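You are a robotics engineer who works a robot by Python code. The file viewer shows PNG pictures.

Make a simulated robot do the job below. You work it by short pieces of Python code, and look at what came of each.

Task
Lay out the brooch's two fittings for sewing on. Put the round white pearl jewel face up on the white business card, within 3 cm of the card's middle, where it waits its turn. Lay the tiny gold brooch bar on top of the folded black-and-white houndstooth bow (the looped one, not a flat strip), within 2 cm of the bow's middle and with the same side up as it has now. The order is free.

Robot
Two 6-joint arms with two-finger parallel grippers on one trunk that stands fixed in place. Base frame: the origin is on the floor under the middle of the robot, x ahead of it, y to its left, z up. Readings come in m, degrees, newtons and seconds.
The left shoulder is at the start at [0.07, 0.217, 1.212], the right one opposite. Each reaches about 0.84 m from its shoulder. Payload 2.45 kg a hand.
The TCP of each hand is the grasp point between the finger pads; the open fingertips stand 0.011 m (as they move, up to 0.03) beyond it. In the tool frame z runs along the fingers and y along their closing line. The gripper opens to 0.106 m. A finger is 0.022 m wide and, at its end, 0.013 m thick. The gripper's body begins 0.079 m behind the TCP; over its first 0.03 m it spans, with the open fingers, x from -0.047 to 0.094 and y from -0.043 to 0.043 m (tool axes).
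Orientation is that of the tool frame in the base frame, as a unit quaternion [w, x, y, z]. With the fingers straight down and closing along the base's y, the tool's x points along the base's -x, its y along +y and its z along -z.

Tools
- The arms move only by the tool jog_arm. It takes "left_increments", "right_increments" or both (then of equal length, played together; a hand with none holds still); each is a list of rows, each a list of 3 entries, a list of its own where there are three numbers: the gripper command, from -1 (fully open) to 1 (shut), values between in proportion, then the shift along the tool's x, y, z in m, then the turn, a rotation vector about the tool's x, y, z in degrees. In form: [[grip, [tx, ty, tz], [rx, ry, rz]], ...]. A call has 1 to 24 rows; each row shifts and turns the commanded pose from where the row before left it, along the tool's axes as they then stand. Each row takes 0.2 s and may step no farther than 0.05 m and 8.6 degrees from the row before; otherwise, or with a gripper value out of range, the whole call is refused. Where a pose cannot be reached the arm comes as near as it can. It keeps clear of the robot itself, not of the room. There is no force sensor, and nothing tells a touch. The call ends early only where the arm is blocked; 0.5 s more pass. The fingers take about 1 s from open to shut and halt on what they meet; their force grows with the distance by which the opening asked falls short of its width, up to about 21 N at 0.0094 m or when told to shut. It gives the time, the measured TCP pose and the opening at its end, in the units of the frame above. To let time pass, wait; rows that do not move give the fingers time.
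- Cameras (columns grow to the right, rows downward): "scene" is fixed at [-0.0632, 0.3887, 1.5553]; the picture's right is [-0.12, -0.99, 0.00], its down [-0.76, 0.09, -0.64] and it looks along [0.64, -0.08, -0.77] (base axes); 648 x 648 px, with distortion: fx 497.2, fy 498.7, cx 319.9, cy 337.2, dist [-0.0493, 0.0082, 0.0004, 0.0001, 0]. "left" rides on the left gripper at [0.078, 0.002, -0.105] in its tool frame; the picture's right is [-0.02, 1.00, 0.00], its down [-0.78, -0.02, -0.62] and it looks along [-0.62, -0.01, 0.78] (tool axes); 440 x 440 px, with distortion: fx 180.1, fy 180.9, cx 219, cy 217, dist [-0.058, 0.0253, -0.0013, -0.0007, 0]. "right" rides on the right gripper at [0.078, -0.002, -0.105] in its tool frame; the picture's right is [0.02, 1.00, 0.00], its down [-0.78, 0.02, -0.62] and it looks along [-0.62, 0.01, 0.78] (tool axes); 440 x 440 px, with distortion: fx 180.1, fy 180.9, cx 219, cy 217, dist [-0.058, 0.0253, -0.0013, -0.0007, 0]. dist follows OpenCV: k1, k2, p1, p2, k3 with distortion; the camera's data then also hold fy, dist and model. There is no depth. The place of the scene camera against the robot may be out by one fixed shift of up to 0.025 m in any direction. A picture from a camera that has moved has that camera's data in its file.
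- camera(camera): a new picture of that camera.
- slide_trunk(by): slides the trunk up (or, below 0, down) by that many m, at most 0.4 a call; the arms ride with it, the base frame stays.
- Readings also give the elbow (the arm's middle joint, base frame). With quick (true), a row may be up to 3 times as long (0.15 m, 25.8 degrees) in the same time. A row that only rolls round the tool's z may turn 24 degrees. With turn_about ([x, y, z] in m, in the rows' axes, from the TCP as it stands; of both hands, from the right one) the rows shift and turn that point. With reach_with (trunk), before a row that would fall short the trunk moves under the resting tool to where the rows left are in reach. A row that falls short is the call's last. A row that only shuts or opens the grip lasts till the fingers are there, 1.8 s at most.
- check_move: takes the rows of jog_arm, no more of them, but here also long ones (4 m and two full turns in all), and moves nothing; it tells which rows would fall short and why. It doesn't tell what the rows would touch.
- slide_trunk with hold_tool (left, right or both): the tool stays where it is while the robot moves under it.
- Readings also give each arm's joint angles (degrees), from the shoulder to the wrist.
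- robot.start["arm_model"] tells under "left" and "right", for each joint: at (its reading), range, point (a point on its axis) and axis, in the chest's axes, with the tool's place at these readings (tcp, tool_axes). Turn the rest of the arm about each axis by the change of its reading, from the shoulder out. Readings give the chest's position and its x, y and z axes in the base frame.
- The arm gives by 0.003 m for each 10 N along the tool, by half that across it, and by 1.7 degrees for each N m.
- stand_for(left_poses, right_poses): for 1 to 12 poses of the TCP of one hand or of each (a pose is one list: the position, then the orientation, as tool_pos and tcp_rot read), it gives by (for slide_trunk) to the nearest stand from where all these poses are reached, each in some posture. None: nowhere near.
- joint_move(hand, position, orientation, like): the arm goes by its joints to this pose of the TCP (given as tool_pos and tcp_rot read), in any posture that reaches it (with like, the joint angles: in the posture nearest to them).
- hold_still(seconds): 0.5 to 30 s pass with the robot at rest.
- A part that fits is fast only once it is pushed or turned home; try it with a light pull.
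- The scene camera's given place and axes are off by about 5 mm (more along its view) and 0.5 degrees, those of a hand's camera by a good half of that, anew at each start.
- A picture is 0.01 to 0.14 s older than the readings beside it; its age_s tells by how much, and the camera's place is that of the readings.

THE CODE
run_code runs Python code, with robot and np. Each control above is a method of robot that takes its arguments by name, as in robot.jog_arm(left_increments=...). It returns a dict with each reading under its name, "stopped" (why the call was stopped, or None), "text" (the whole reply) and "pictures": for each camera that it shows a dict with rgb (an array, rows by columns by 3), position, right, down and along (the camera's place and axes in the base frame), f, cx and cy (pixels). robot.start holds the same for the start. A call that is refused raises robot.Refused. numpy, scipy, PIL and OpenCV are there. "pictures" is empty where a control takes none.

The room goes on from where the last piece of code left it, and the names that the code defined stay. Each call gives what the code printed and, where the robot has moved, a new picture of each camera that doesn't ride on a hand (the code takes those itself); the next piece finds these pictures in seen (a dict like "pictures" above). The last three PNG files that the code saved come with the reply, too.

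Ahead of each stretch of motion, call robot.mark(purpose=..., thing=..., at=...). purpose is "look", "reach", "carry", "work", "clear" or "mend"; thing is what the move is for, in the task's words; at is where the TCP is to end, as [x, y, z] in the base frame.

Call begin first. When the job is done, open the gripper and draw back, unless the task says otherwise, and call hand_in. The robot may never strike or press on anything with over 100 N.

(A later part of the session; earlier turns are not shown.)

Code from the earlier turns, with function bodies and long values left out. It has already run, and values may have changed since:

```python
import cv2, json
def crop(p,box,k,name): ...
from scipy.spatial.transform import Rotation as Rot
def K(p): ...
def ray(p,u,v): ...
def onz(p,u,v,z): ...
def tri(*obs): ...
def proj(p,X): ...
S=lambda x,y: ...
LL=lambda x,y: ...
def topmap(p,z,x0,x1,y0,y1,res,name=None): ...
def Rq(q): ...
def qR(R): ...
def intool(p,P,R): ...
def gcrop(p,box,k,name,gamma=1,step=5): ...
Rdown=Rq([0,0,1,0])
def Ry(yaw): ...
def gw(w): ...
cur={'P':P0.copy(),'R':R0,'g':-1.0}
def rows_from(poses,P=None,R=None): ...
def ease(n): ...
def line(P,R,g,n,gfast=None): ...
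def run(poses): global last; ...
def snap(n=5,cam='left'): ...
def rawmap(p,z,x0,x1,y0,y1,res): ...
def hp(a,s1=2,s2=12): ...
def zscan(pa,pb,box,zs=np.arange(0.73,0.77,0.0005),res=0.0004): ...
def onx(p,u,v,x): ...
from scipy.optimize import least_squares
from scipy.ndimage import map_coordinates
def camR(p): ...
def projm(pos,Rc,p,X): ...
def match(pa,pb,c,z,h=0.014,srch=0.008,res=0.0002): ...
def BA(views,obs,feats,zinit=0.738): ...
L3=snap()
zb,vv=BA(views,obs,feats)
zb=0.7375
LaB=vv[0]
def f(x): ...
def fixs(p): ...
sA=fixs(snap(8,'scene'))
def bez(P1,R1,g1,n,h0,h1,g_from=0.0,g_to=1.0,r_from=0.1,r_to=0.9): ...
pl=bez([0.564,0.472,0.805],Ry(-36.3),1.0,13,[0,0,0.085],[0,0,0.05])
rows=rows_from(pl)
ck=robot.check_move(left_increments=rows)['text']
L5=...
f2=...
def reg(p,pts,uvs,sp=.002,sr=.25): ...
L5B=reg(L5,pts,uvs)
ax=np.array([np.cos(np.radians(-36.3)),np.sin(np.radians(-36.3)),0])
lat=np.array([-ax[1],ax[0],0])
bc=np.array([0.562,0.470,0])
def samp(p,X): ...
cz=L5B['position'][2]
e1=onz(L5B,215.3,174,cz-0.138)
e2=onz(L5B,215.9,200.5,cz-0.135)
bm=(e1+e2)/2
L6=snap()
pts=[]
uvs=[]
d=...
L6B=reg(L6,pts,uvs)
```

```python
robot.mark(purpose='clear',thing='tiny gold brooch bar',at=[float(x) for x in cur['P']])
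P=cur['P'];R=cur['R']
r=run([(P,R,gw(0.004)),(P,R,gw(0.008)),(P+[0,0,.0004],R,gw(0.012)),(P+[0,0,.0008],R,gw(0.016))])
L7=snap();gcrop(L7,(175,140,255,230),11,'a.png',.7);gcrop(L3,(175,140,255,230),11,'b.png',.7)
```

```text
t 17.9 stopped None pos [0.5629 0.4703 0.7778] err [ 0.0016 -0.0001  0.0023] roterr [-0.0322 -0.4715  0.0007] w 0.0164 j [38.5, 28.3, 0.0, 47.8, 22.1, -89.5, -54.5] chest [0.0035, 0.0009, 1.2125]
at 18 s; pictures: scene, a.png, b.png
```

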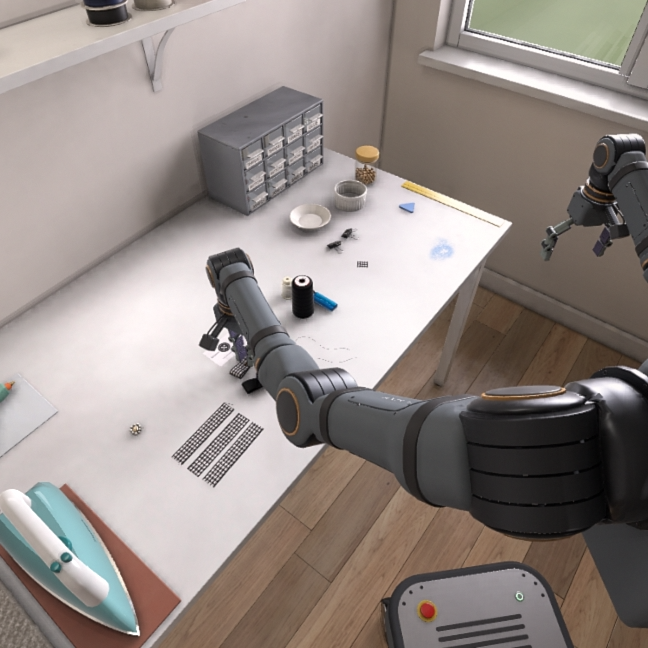

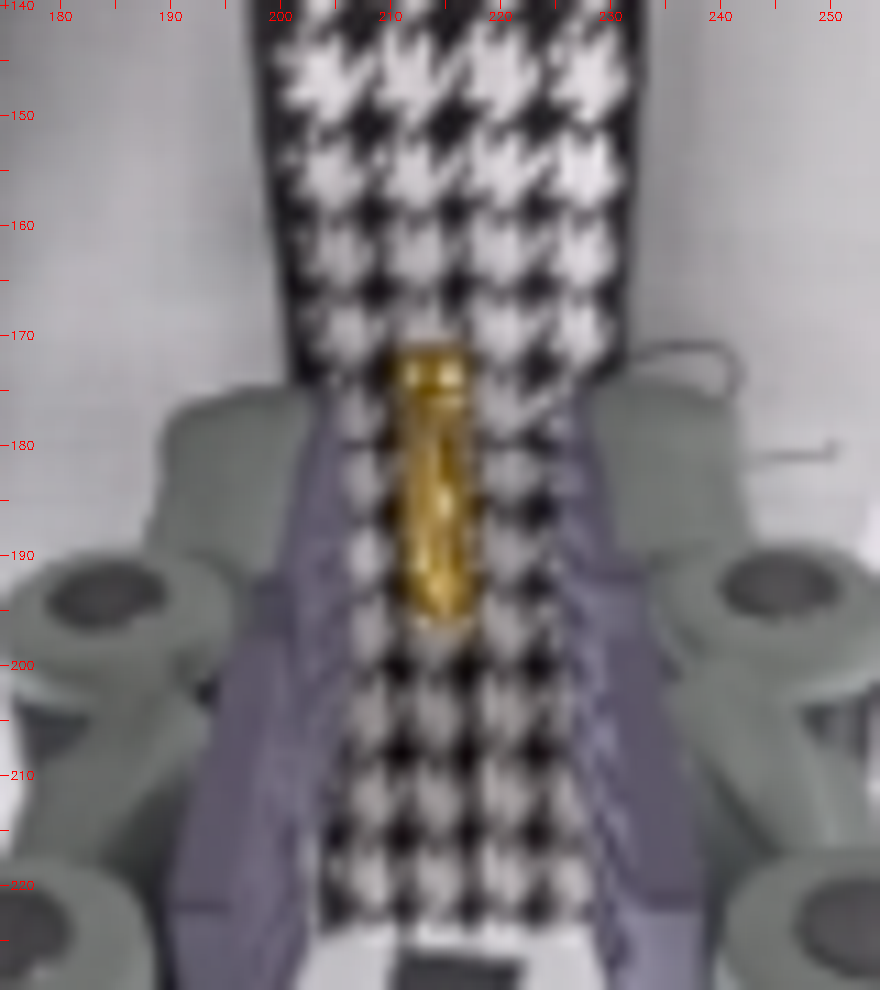

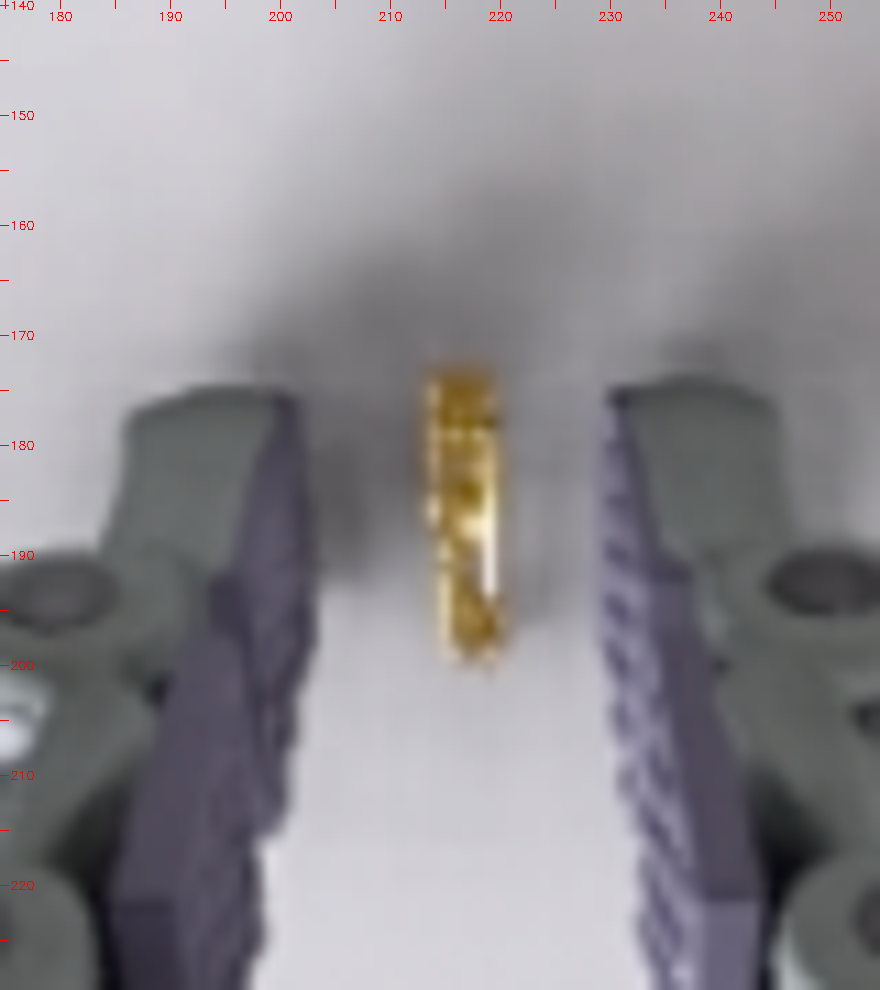

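```python
for n,u,v,h in [('tip',138,632,.01),('side',110,555,.02),('side2',80,510,.03),('rear',50,483,.05),('handle rear',15,495,.11),('handle front',100,595,.10),('mat',66,485,0),('mat',181,600,0),('glass',58,412,0)]:
    print(n,onz(sA,u,v,zb+h))
topmap(sA,zb,0.15,0.65,0.5,1.0,0.0006,'a.png');gcrop(sA,(120,414,152,446),24,'b.png')
print(onz(sA,135.3,429,zb+.006))
pl=bez([0.428,0.688,0.815],Ry(-15),gw(0.046),13,[0,0,0.085],[0,0,0.04],g_from=.25,g_to=.8,r_from=.2)
print(robot.check_move(left_increments=rows_from(pl+[(np.array([0.428,0.688,0.77]),Ry(-15),.6)]))['text'])
```

```text
tip [0.0828 0.649  0.7475]
side [0.1949 0.6993 0.7575]
side2 [0.2698 0.754  0.7675]
rear [0.3135 0.8029 0.7875]
handle rear [0.27   0.8219 0.8475]
handle front [0.1163 0.6773 0.8375]
mat [0.3315 0.7993 0.7375]
mat [0.1212 0.5904 0.7375]
glass [0.4864 0.843  0.7375]
[0.4262 0.686  0.7435]
left hand would fall short: row 14 (row 14: the arm is stretched; short by 0.029 m and 0.0 degrees; the last pose is in reach with the trunk moved by -0.05 m; with reach_with the robot looks for a place from which the rows are in reach)
at 18 s; pictures: scene, a.png, b.png
```

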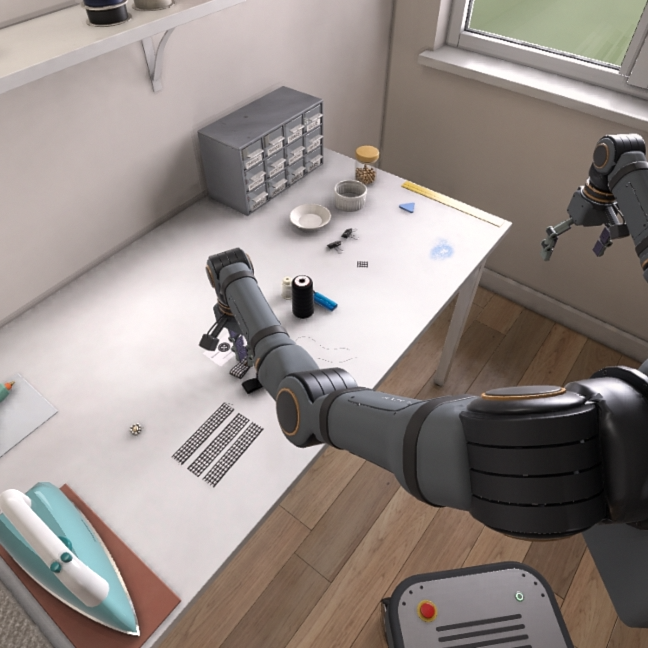

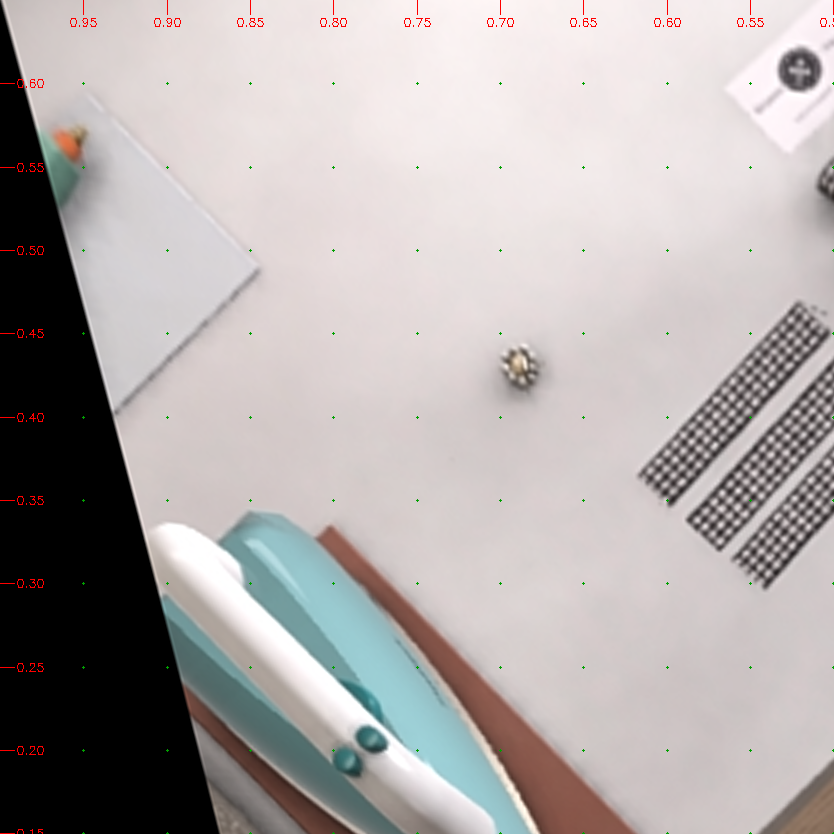

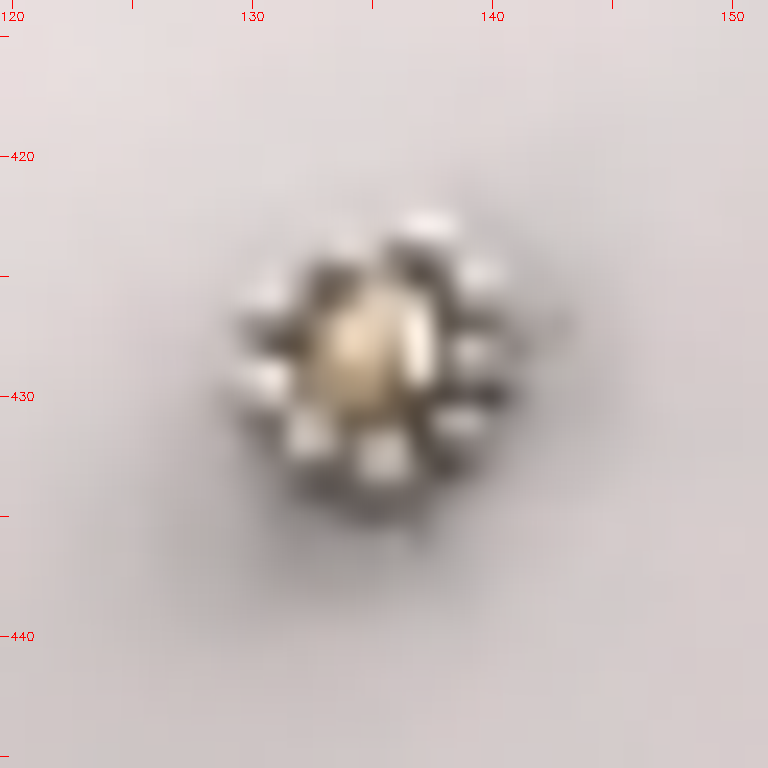

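```python
for dz in (0.07,0.09):
  for yaw in (-15,0,15):
    pl=bez([0.428,0.688,0.812+dz],Ry(yaw),gw(0.046),13,[0,0,0.09],[0.03,-0.045,0.0],g_from=.25,g_to=.8,r_from=.2)
    ex=[(np.array([0.428,0.688,0.765+dz]),Ry(yaw),.6),(np.array([0.5,0.6,0.84+dz]),Ry(yaw),.6),(np.array([0.61,0.516,0.765+dz]),Ry(yaw),.6),(np.array([0.58,0.49,0.88+dz]),Ry(yaw),.6)]
    print(dz,yaw,robot.check_move(left_increments=rows_from(pl+ex))['text'])
print(robot.stand_for(left_poses=[[0.428,0.688,0.768]+qR(Ry(0)),[0.61,0.516,0.768]+qR(Ry(0))]))
```

```text
0.07 -15 left hand would fall short: row 16 (row 16: the arm is stretched; short by 0.03 m and 0.0 degrees; another posture of the arm reaches the last pose; with reach_with the robot looks for a place from which the rows are in reach)
0.07 0 left hand would fall short: row 16 (row 16: the arm is stretched; short by 0.033 m and 0.0 degrees; another posture of the arm reaches the last pose; with reach_with the robot looks for a place from which the rows are in reach)
0.07 15 left hand would fall short: row 16 (row 16: the arm is stretched; short by 0.033 m and 0.0 degrees; another posture of the arm reaches the last pose; with reach_with the robot looks for a place from which the rows are in reach)
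0.09 -15 left hand would fall short: row 16 (row 16: the arm is stretched; short by 0.02 m and 0.0 degrees; another posture of the arm reaches the last pose; with reach_with the robot looks for a place from which the rows are in reach)
0.09 0 left hand would fall short: row 16 (row 16: the arm is stretched; short by 0.019 m and 0.0 degrees; another posture of the arm reaches the last pose; with reach_with the robot looks for a place from which the rows are in reach)
0.09 15 left hand would fall short: row 16 (row 16: the arm is stretched; short by 0.02 m and 0.0 degrees; another posture of the arm reaches the last pose; with reach_with the robot looks for a place from which the rows are in reach)
{'stopped': None, 'text': 'by: None', 'by': None, 'pictures': {}}
at 18 s; pictures: scene
```

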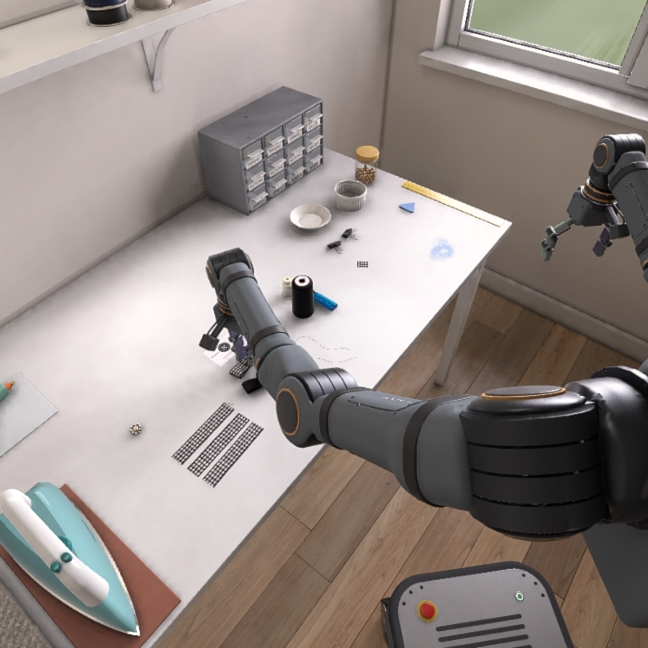

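```python
def Rt(yaw,t): return Rot.from_euler('z',yaw,degrees=True)*Rot.from_euler('y',-t,degrees=True)*Rdown
print(Rt(0,10).as_matrix())
cc=[onz(L5B,u/2-.25,v/2-.25,zb) for u,v in[(526,263),(635,287),(568,431)]];print(cc,(cc[0]+cc[2])/2,np.linalg.norm(cc[0]-cc[1]),np.linalg.norm(cc[2]-cc[1]))
for dz,t in ((0.0,18),(0.06,10),(0.06,12),(0.08,8),(0.08,10),(0.10,8),(0.12,8)):
    R=Rt(15,t);off=-0.03*R.as_matrix()[:,2]
    J=np.array([0.428,0.688,zb+.003+dz])+off;C=np.array([0.608,0.515,zb+.003+dz])+off
    pl=bez(J+[0,0,.045],R,gw(0.046),13,[0,0,0.09],[0.03,-0.045,0.0],g_from=.25,g_to=.8,r_from=.2)
    ex=[(J,R,.6),((J+C)/2+[0,0,.06],R,.6),(C,R,.6),(C+[0.007,0.004,0],R,.6),(C+[0.014,0.008,0],R,.6)]
    print(dz,t,robot.check_move(left_increments=rows_from(pl+ex))['text'][:110])
```

```text
[[-0.9848  0.      0.1736]
 [ 0.      1.      0.    ]
 [-0.1736  0.     -0.9848]]
[array([0.5582, 0.5277, 0.7375]), array([0.598 , 0.5643, 0.7375]), array([0.6583, 0.5023, 0.7375])] [0.6082 0.515  0.7375] 0.05413191622016577 0.08651990158957408
0.0 18 every row is in reach
0.06 10 every row is in reach
0.06 12 every row is in reach
0.08 8 every row is in reach
0.08 10 every row is in reach
0.1 8 every row is in reach
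0.12 8 every row is in reach
at 18 s; pictures: scene
```

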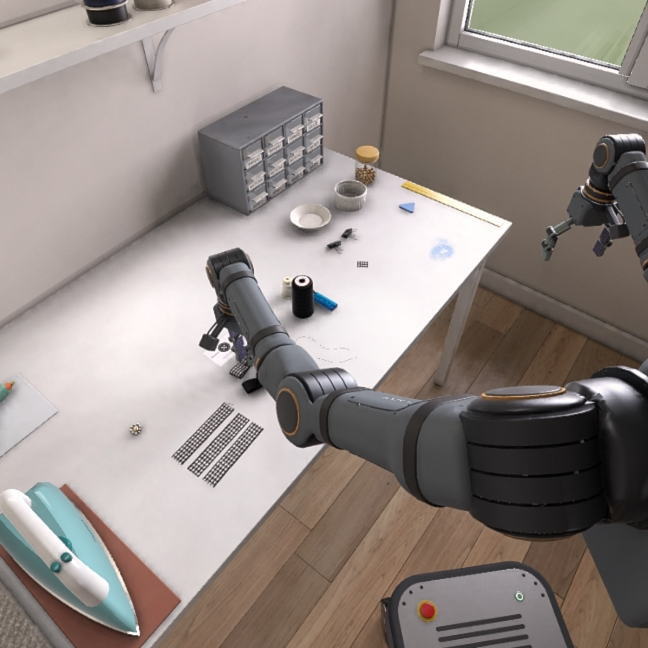

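```python
RJ=Rt(15,8);off=-0.03*RJ.as_matrix()[:,2]
J=np.array([0.428,0.688,zb+.003])+off
pl=bez(J+[0,0,.125],RJ,gw(0.044),14,[0,0,0.10],[0.04,-0.06,0.0],g_from=.25,g_to=.8,r_from=.2,r_to=1.0)
rows=rows_from(pl);print([round(float(np.linalg.norm(r_[1])),3) for r_ in rows],[round(float(np.linalg.norm(r_[2])),1) for r_ in rows]);print(np.array([p[0] for p in pl[:6]]))
assert 'every row' in robot.check_move(left_increments=rows)['text']
robot.mark(purpose='reach',thing='round white pearl jewel',at=[float(x) for x in J])
r=run(pl)
L8=snap(3)
r=robot.slide_trunk(by=-0.08);last=r;cur['P']=np.array(r['left_tool_pos']);cur['R']=Rq(r['left_tcp_rot']);print(r['text'])
L9=snap();crop(L9,(0,0,440,440),2,'l.png');gcrop(L9,(170,120,270,220),9,'a.png',.9);print(L8['position'],L9['position'])
crop(snap(5,'scene'),(210,320,290,400),11,'b.png')
```

```text
[0.004, 0.011, 0.018, 0.024, 0.029, 0.033, 0.034, 0.034, 0.033, 0.029, 0.024, 0.018, 0.011, 0.004] [0.0, 0.0, 0.0, 1.4, 3.3, 4.9, 6.2, 7.0, 7.2, 6.9, 6.0, 4.6, 2.9, 1.0]
[[0.5628 0.4704 0.7817]
 [0.5621 0.4716 0.793 ]
 [0.5589 0.4766 0.8103]
 [0.5514 0.4884 0.8301]
 [0.5394 0.5075 0.8486]
 [0.5239 0.5318 0.8636]]
t 21.2 stopped None pos [0.4247 0.6896 0.8938] err [ 0.0007  0.0027 -0.0014] roterr [-0.2463  0.1011 -0.152 ] w 0.0436 j [16.1, 68.2, 0.0, 56.6, 65.5, -84.3, -16.1] chest [0.0032, 0.0008, 1.2116]
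time_s: 22.9
left_tool_pos: [0.4246, 0.6887, 0.8138]
left_tcp_rot: [0.068, -0.129, 0.989, 0.008]
left_width: 0.0436
left_joint angles: [16.0, 68.2, 0.0, 56.7, 65.5, -84.2, -16.0]
left_elbow: [0.1299, 0.4925, 1.0324]
right_tool_pos: [0.6395, -0.2159, 0.8209]
right_tcp_rot: [-0.001, 0.001, 1.0, 0.0]
right_width: 0.1059
right_joint angles: [51.5, 0.1, 0.0, 56.2, 0.1, -107.6, 0.0]
right_elbow: [0.3201, -0.2185, 0.9715]
trunk travel left (down, up): [-0.605, 0.335]
chest position: [0.0033, 0.001, 1.1325]
chest axes: [[1.0, 0.0, -0.0029], [0.0, 1.0, -0.0016], [0.0029, 0.0016, 1.0]]
[0.3369 0.6686 0.9882] [0.3362 0.668  0.9072]
at 23 s; pictures: scene, l.png, a.png, b.png
```

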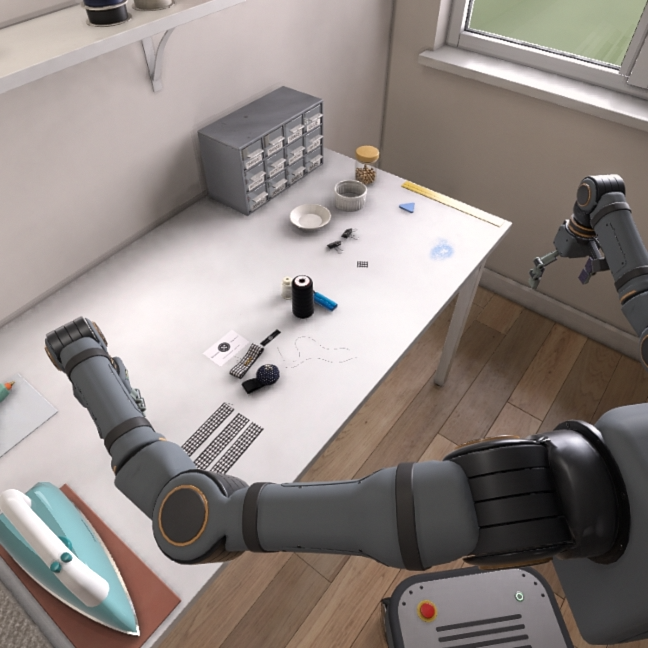

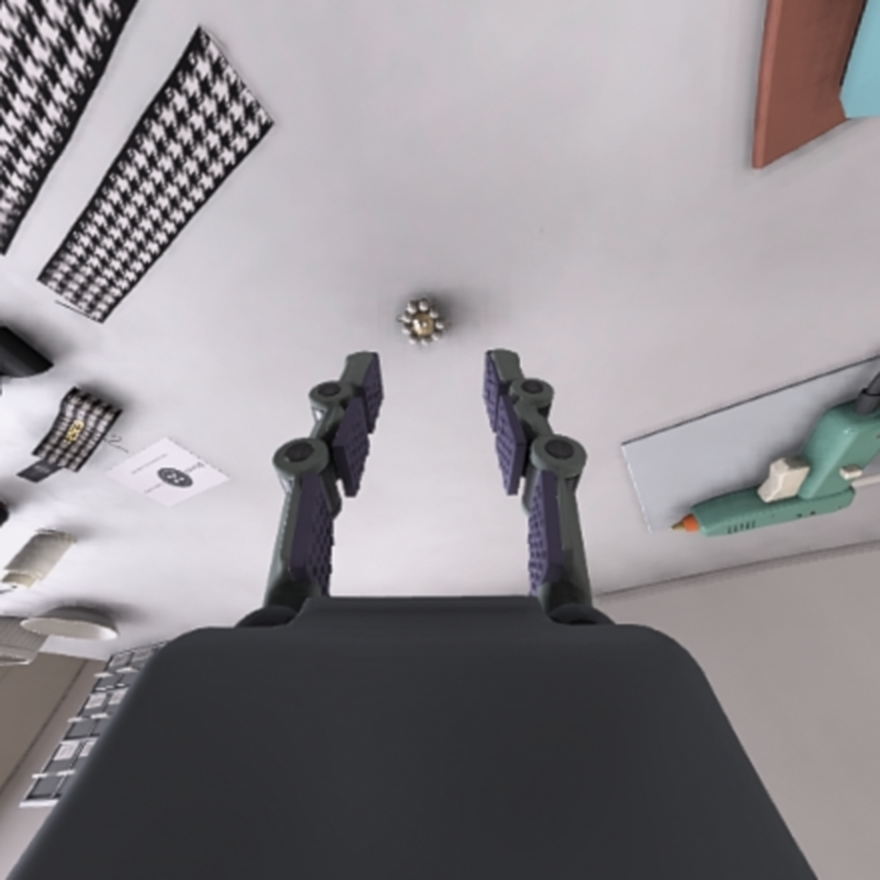

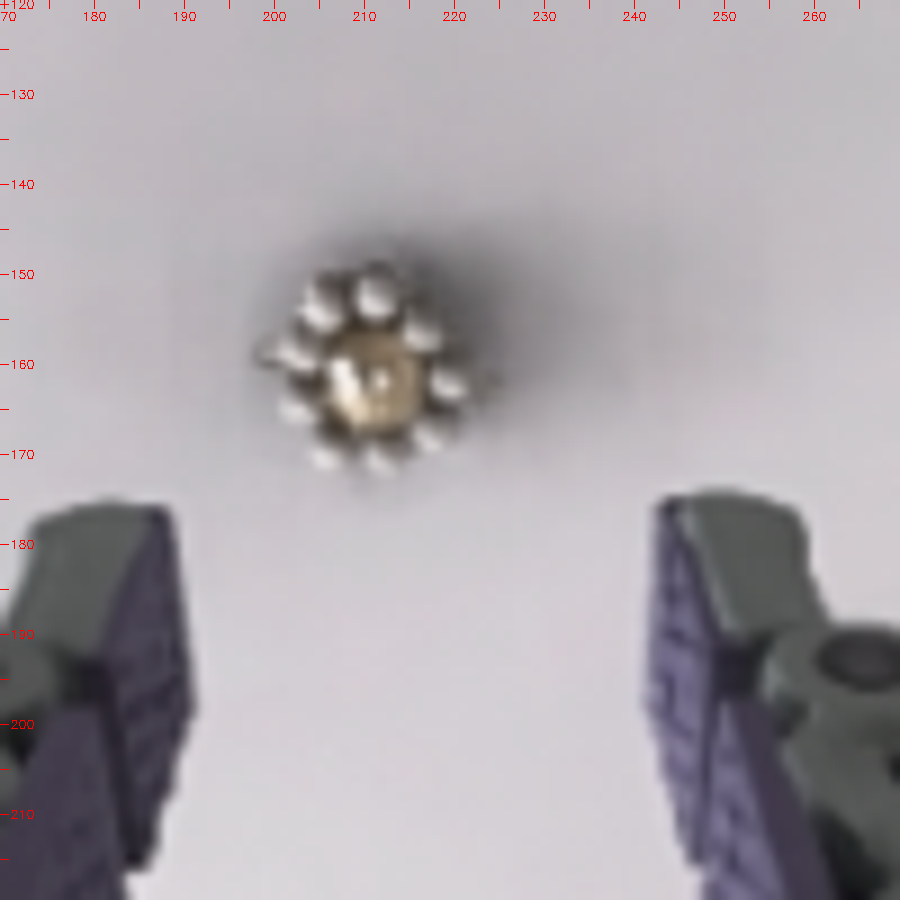

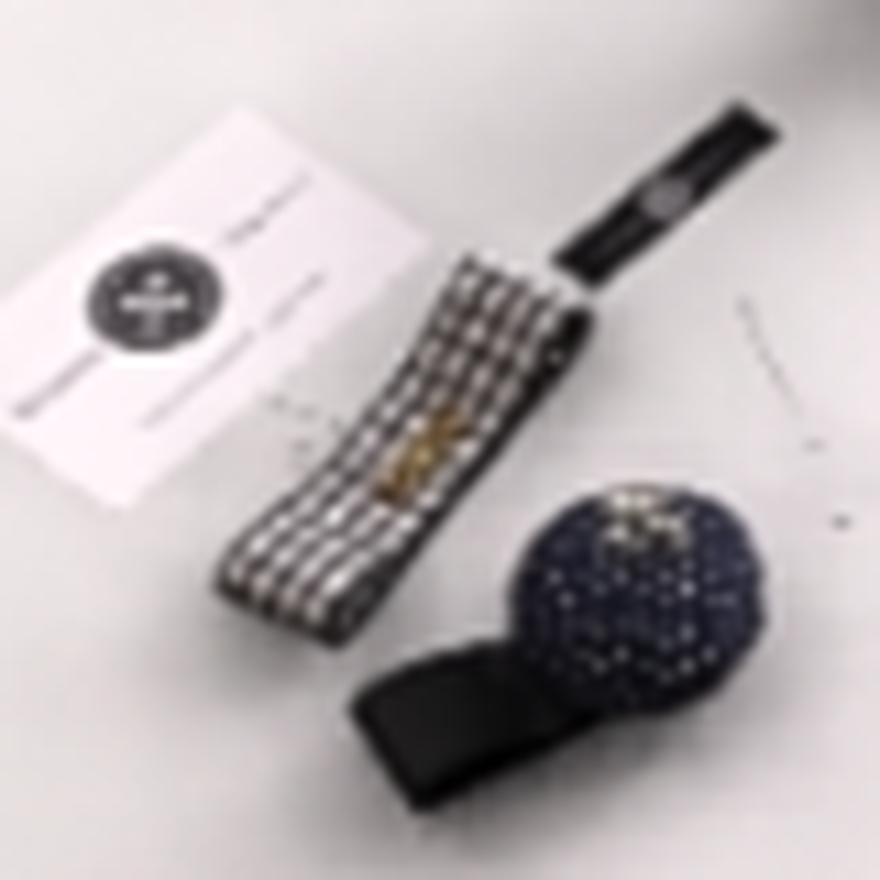

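```python
gcrop(L8,(190,120,235,165),18,'a.png',.9);gcrop(L9,(188,139,233,184),18,'b.png',.9)
for n,box in [('strip end',(0.335,0.385,0.57,0.63)),('strip',(0.36,0.46,0.50,0.60)),('card',(0.57,0.65,0.48,0.56)),('jewel',(0.41,0.445,0.67,0.705)),('plate',(0.46,0.52,0.83,0.88))]:
    print(n,zscan(L8,L9,box,zs=np.arange(0.72,0.77,0.0005)))
for h in(.003,.006,.009): print(h,onz(L9,210.7,161.3,zb+h),onz(sA,135.3,428,zb+h))
print('dia',np.linalg.norm(onz(L9,199.5,161,zb+.005)-onz(L9,222,161,zb+.005)))
def tips(p):
    q=intool(p,p['P'],p['R']);out=[]
    for (u,v,x) in [(188.6,176,.011),(191.3,198,-.011),(243,175,.011),(241,197.5,-.011)]:
        o,d=ray(q,u,v);t=(x-0.0757)/d[0];out.append(p['P']+p['R'].apply(o+d*t))
    return np.array(out)
print(tips(L9),tips(L9).mean(0))
uv,sc,d=match(L5B,L9,(0.612,0.5155),zb,h=.03,srch=.01);print(sc,d)
```

```text
strip end (0.735, 0.645)
strip (0.734, 0.653)
card (0.7315, 0.81)
jewel (0.7355, 0.906)
plate (0.7335, 0.947)
0.003 [0.428  0.6815 0.7405] [0.4302 0.6873 0.7405]
0.006 [0.4263 0.6813 0.7435] [0.4284 0.6863 0.7435]
0.009 [0.4247 0.681  0.7465] [0.4265 0.6852 0.7465]
dia 0.022552264379345443
[[0.4231 0.6632 0.7806]
 [0.4445 0.6684 0.7824]
 [0.4116 0.7064 0.7808]
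 [0.4329 0.7116 0.7831]] [0.428  0.6874 0.7817]
0.8673759698867798 [-0.0034 -0.0032]
at 23 s; pictures: a.png, b.png
```

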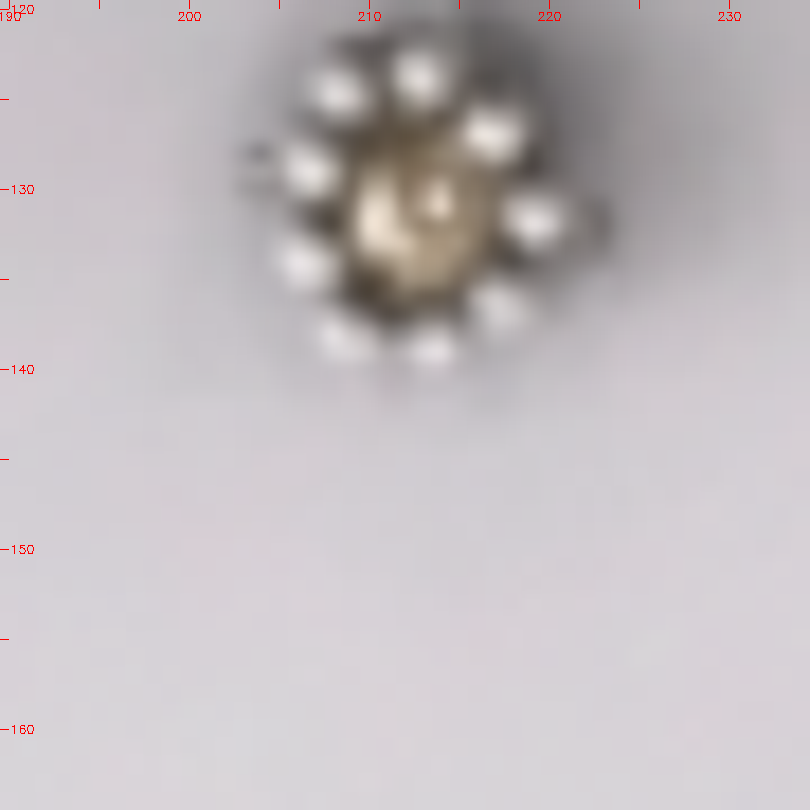

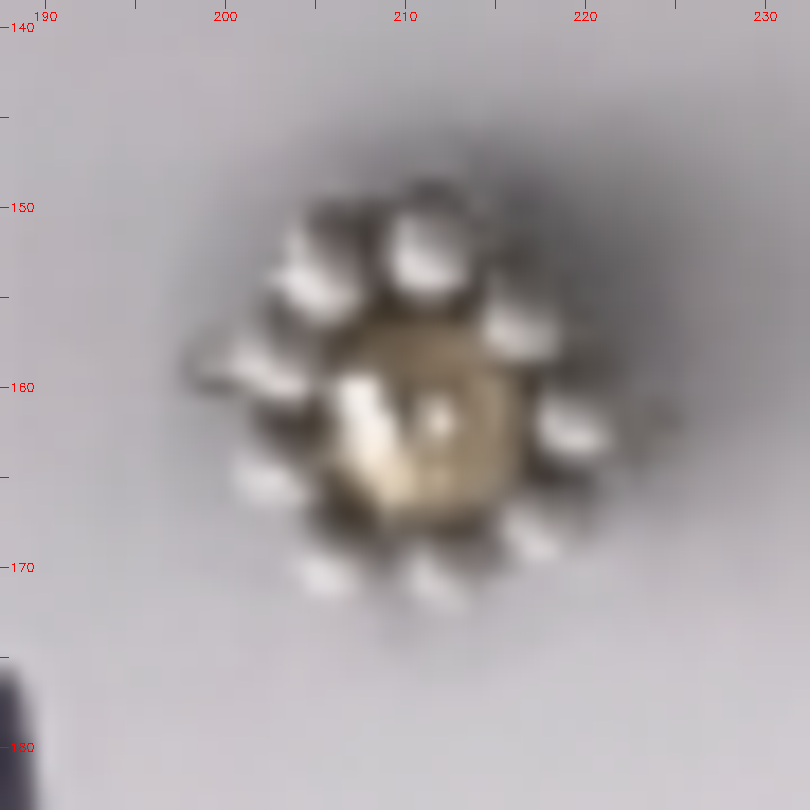

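```python
pl=bez(cur['P']+[-0.0005,-0.0058,-0.0412],cur['R'],gw(0.040),5,[0,-0.004,-0.012],[0,0,0.015])
r=run(pl)
L10=snap();gcrop(L10,(170,135,270,235),9,'a.png',.8);print(L10['position'],tips(L10).mean(0))
for n,box in [('strip end',(0.335,0.385,0.57,0.63)),('strip',(0.36,0.46,0.52,0.60)),('plate',(0.46,0.52,0.83,0.88))]:
    print(n,zscan(L8,L10,box,zs=np.arange(0.72,0.77,0.0005)),zscan(L9,L10,box,zs=np.arange(0.72,0.77,0.0005)))
```

```text
t 24.6 stopped None pos [0.4243 0.6839 0.7724] err [ 0.0002  0.001  -0.0002] roterr [ 0.0759  0.3634 -0.1176] w 0.0395 j [14.8, 64.3, 0.0, 54.9, 62.8, -80.7, -16.8] chest [0.0037, 0.0011, 1.1325]
[0.3357 0.6623 0.8667] [0.4266 0.6819 0.7415]
strip end (0.733, 0.68) (0.7325, 0.897)
strip (0.734, 0.724) (0.7345, 0.777)
plate (0.738, 0.914) (0.742, 0.931)
at 25 s; pictures: scene, a.png
```

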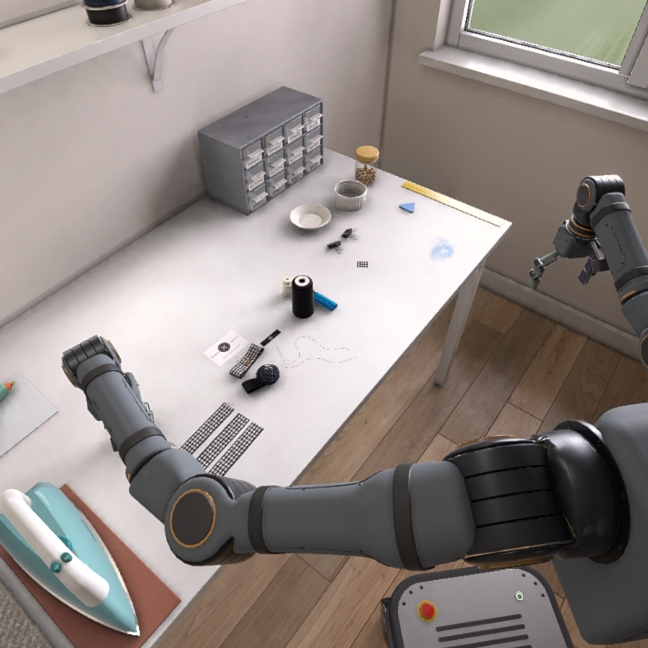

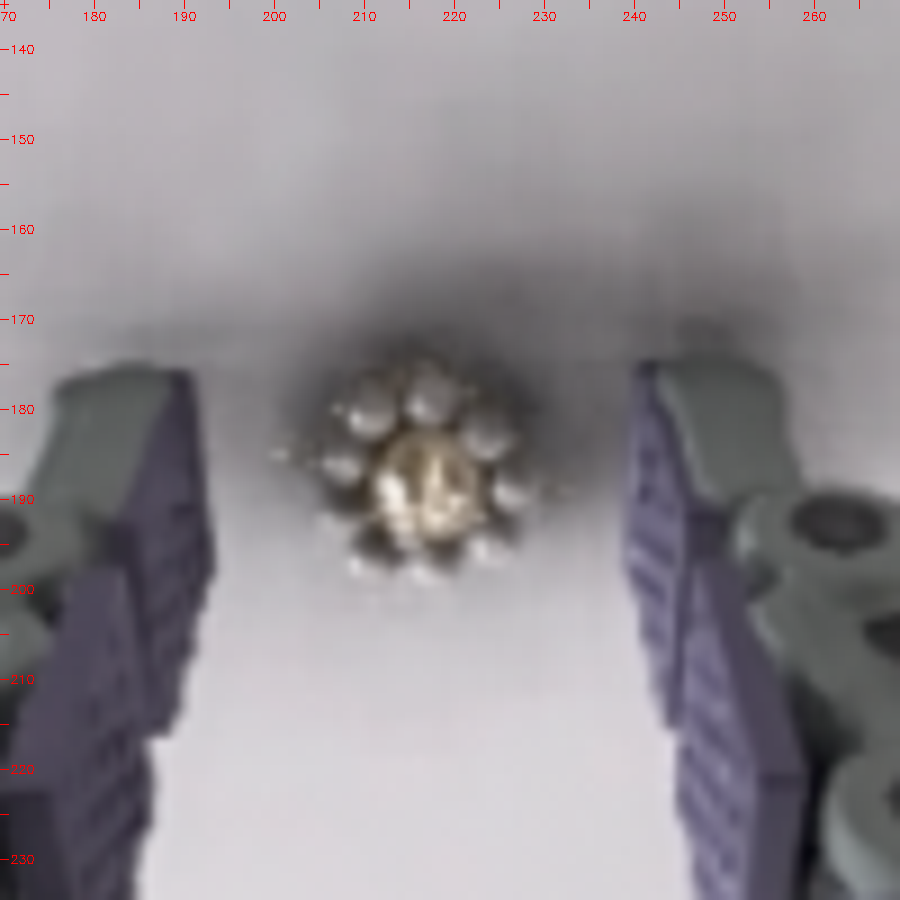

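```python
P=cur['P'];R=cur['R'];d=np.array([0,0,-0.0016])
r=run([(P+d*.6,R,gw(0.033)),(P+d,R,gw(0.026)),(P+d,R,gw(0.020)),(P+d,R,gw(0.013))])
L11=snap();gcrop(L11,(170,135,270,235),9,'a.png',.7);print(L11['position'],tips(L11).mean(0))
```

```text
t 26.0 stopped None pos [0.4231 0.6833 0.7721] err [-0.0012 -0.0006  0.0013] roterr [-0.1744 -0.3761 -0.1168] w 0.0212 j [14.3, 64.5, 0.0, 54.9, 63.6, -80.1, -16.9] chest [0.0034, 0.0009, 1.1325]
[0.3347 0.6627 0.8648] [0.4265 0.6817 0.7402]
at 26 s; pictures: scene, a.png
```

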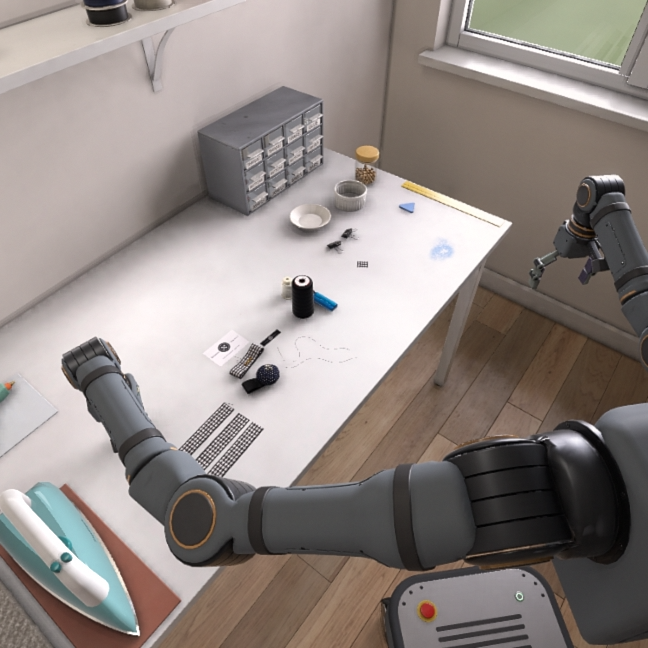

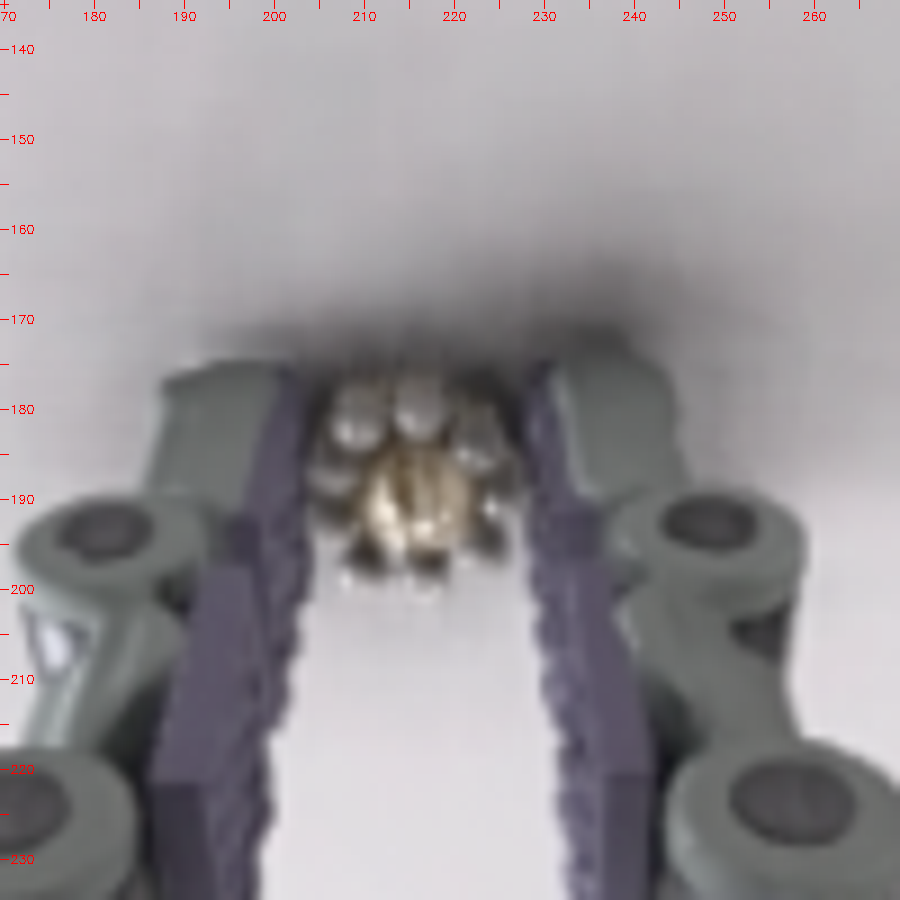

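```python
Pg=cur['P'].copy();Pg[2]=0.7715
tg=Pg+[0.1805,-0.168,0.022]
pl=bez(tg,cur['R'],cur['g'],13,[0,0,0.07],[0,0,0.05])
rows=rows_from(pl);ck=robot.check_move(left_increments=rows_from(pl+[(tg-[0,0,.024],cur['R'],cur['g'])]))['text'];print(ck);assert 'every row' in ck
robot.mark(purpose='carry',thing='round white pearl jewel',at=[float(x) for x in tg-[0,0,.0215]])
r=run(pl)
L12=snap();crop(L12,(0,0,440,440),2,'l.png');gcrop(L12,(170,135,270,235),9,'a.png',.7);print(L12['position'],tips(L12).mean(0))
topmap(L12,zb,0.52,0.68,0.42,0.59,0.0002,'b.png');
```

```text
every row is in reach
t 29.1 stopped None pos [0.6041 0.5149 0.7907] err [ 0.0005 -0.0004 -0.0028] roterr [0.3247 0.1648 0.0096] w 0.0131 j [48.2, 32.4, 0.0, 46.5, 22.1, -90.9, -7.2] chest [0.005, 0.0003, 1.1316]
[0.5159 0.4944 0.8841] [0.6073 0.5142 0.759 ]
at 29 s; pictures: scene, l.png, a.png, b.png
```

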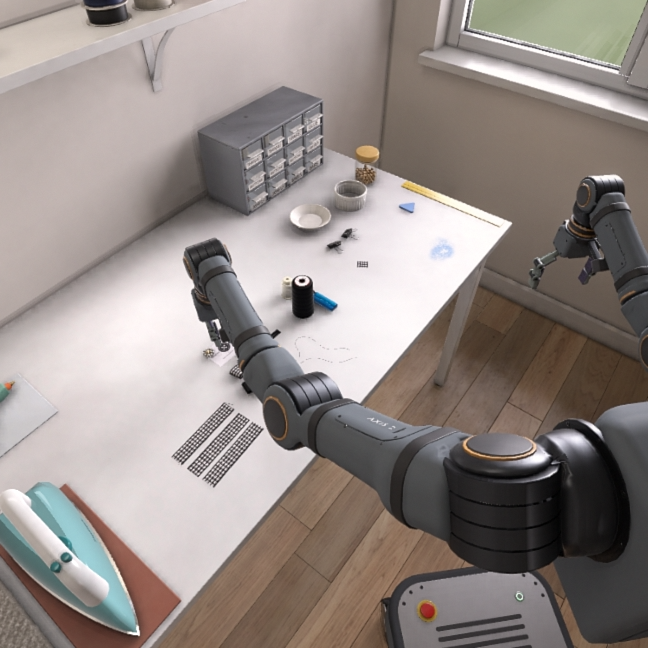

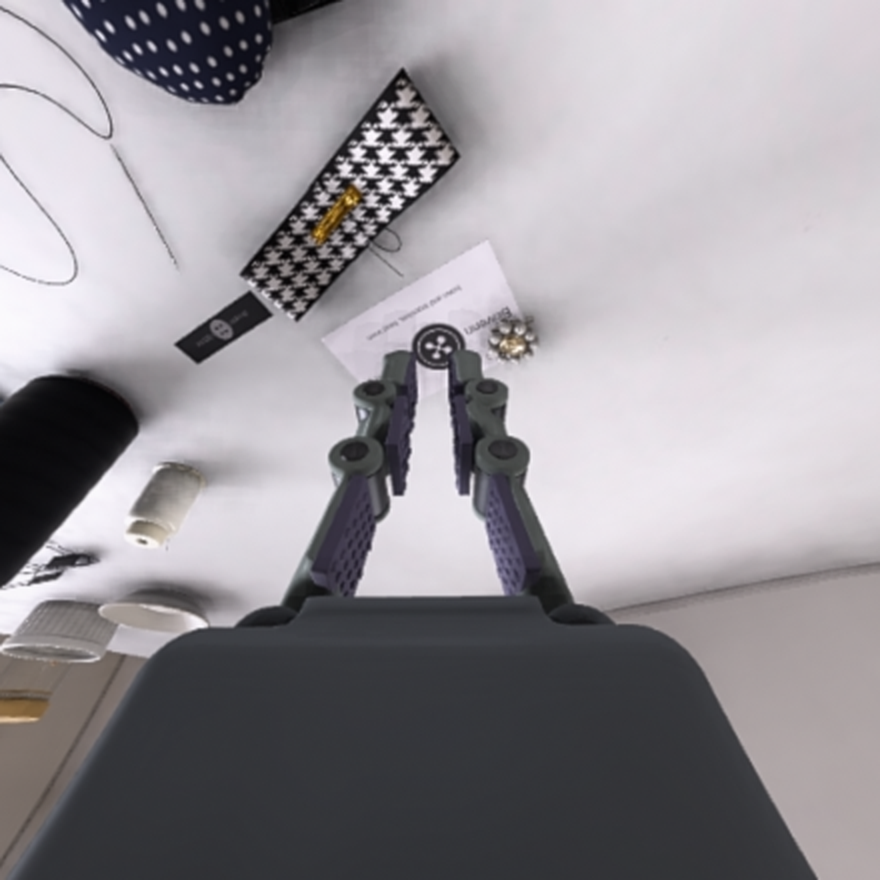

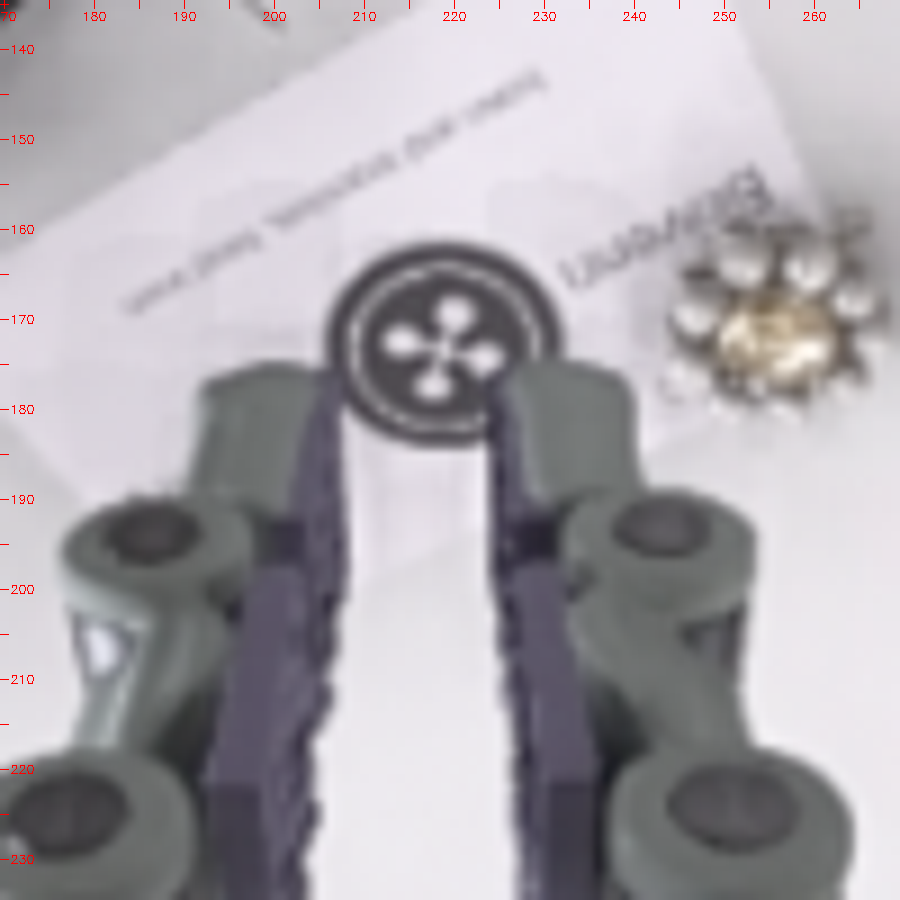

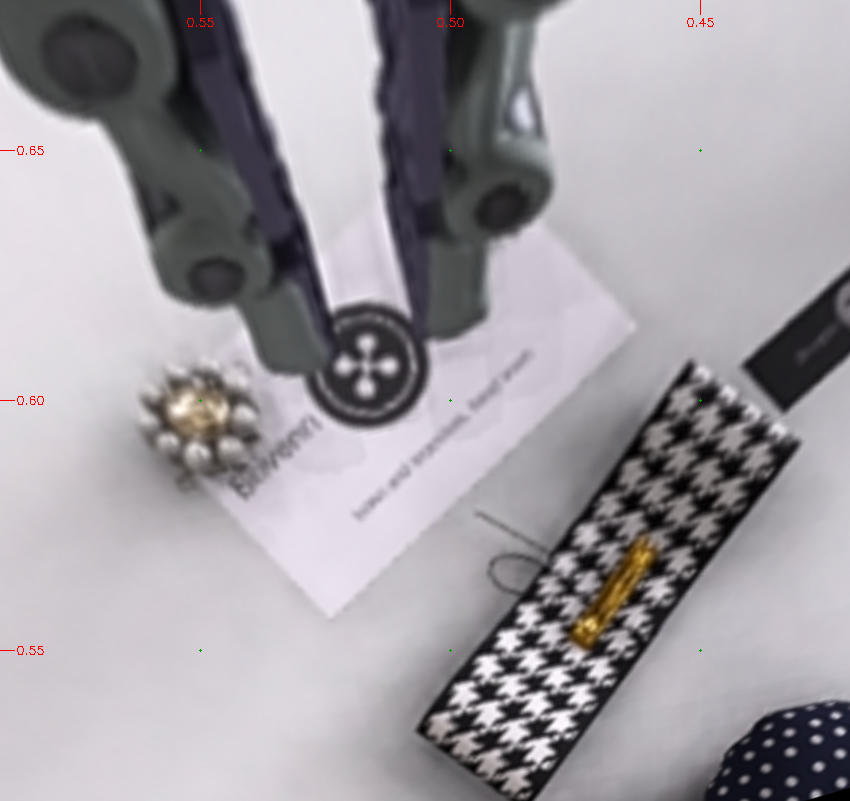

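```python
f3=[((0.6225,0.418),.009),((0.638,0.402),.010),((0.612,0.355),.018),((0.556,0.366),.016),((0.553,0.388),.009),((0.557,0.524),.008),((0.613,0.464),.006)]
pts=[];uvs=[]
for c,h in f3:
    uv,sc,d=match(vv[1] if c[1]<0.45 else L5B,L12,c,zb,h=h,srch=0.006);print(c,round(sc,2),d)
    if sc>.8: pts.append([*c,zb]);uvs.append(uv)
for c,h in [((0.604,0.517),.008),((0.585,0.535),.007),((0.590,0.503),.009)]:
    uv,sc,d=match(L5B,L12,c,zb,h=h,srch=0.005);print(c,round(sc,2),d)
    if sc>.8: pts.append([*c,zb]);uvs.append(uv)
L12B=reg(L12,pts,uvs)
print('tips',tips(L12B), tips(L12B).mean(0))
for h in(.003,.005,.008): print(h,onz(L12B,255.5,171,zb+h))
sB=fixs(snap(8,'scene'));gcrop(sB,(195,335,235,375),20,'b.png');gcrop(L12,(235,150,280,195),18,'a.png')
print(tri((L12B,255.5,171),(sB,208.6,353)))
```

```text
(0.6225, 0.418) 0.95 [-0.0022 -0.0008]
(0.638, 0.402) 0.96 [-0.0028 -0.0002]
(0.612, 0.355) 0.3 [-0.0026  0.0004]
(0.556, 0.366) 0.24 [-0.0016  0.001 ]
(0.553, 0.388) 0.75 [-0.0014  0.0006]
(0.557, 0.524) 0.85 [-0.0014 -0.0028]
(0.613, 0.464) 0.7 [ 0.004  -0.0038]
(0.604, 0.517) 0.9 [-0.002  -0.0028]
(0.585, 0.535) 0.9 [-0.0012 -0.0034]
(0.59, 0.503) 0.84 [-0.0016 -0.0026]
reg [0.0001 0.0024 0.0029] [-0.0065 -0.0535 -0.023 ] [ 0.0172 -0.2677 -0.5475  0.2447 -0.707   1.1964  0.0962  0.0913  1.1343
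 -0.8514  0.3758 -0.1477]
tips [[0.6023 0.4925 0.761 ]
 [0.6237 0.4975 0.7627]
 [0.5911 0.5355 0.7614]
 [0.6124 0.5406 0.7636]] [0.6074 0.5165 0.7622]
0.003 [0.5967 0.5519 0.7405]
0.005 [0.5956 0.5512 0.7425]
0.008 [0.594  0.55   0.7455]
(array([0.5995, 0.5535, 0.7337]), [0.0011, 0.0011])
at 29 s; pictures: b.png, a.png
```

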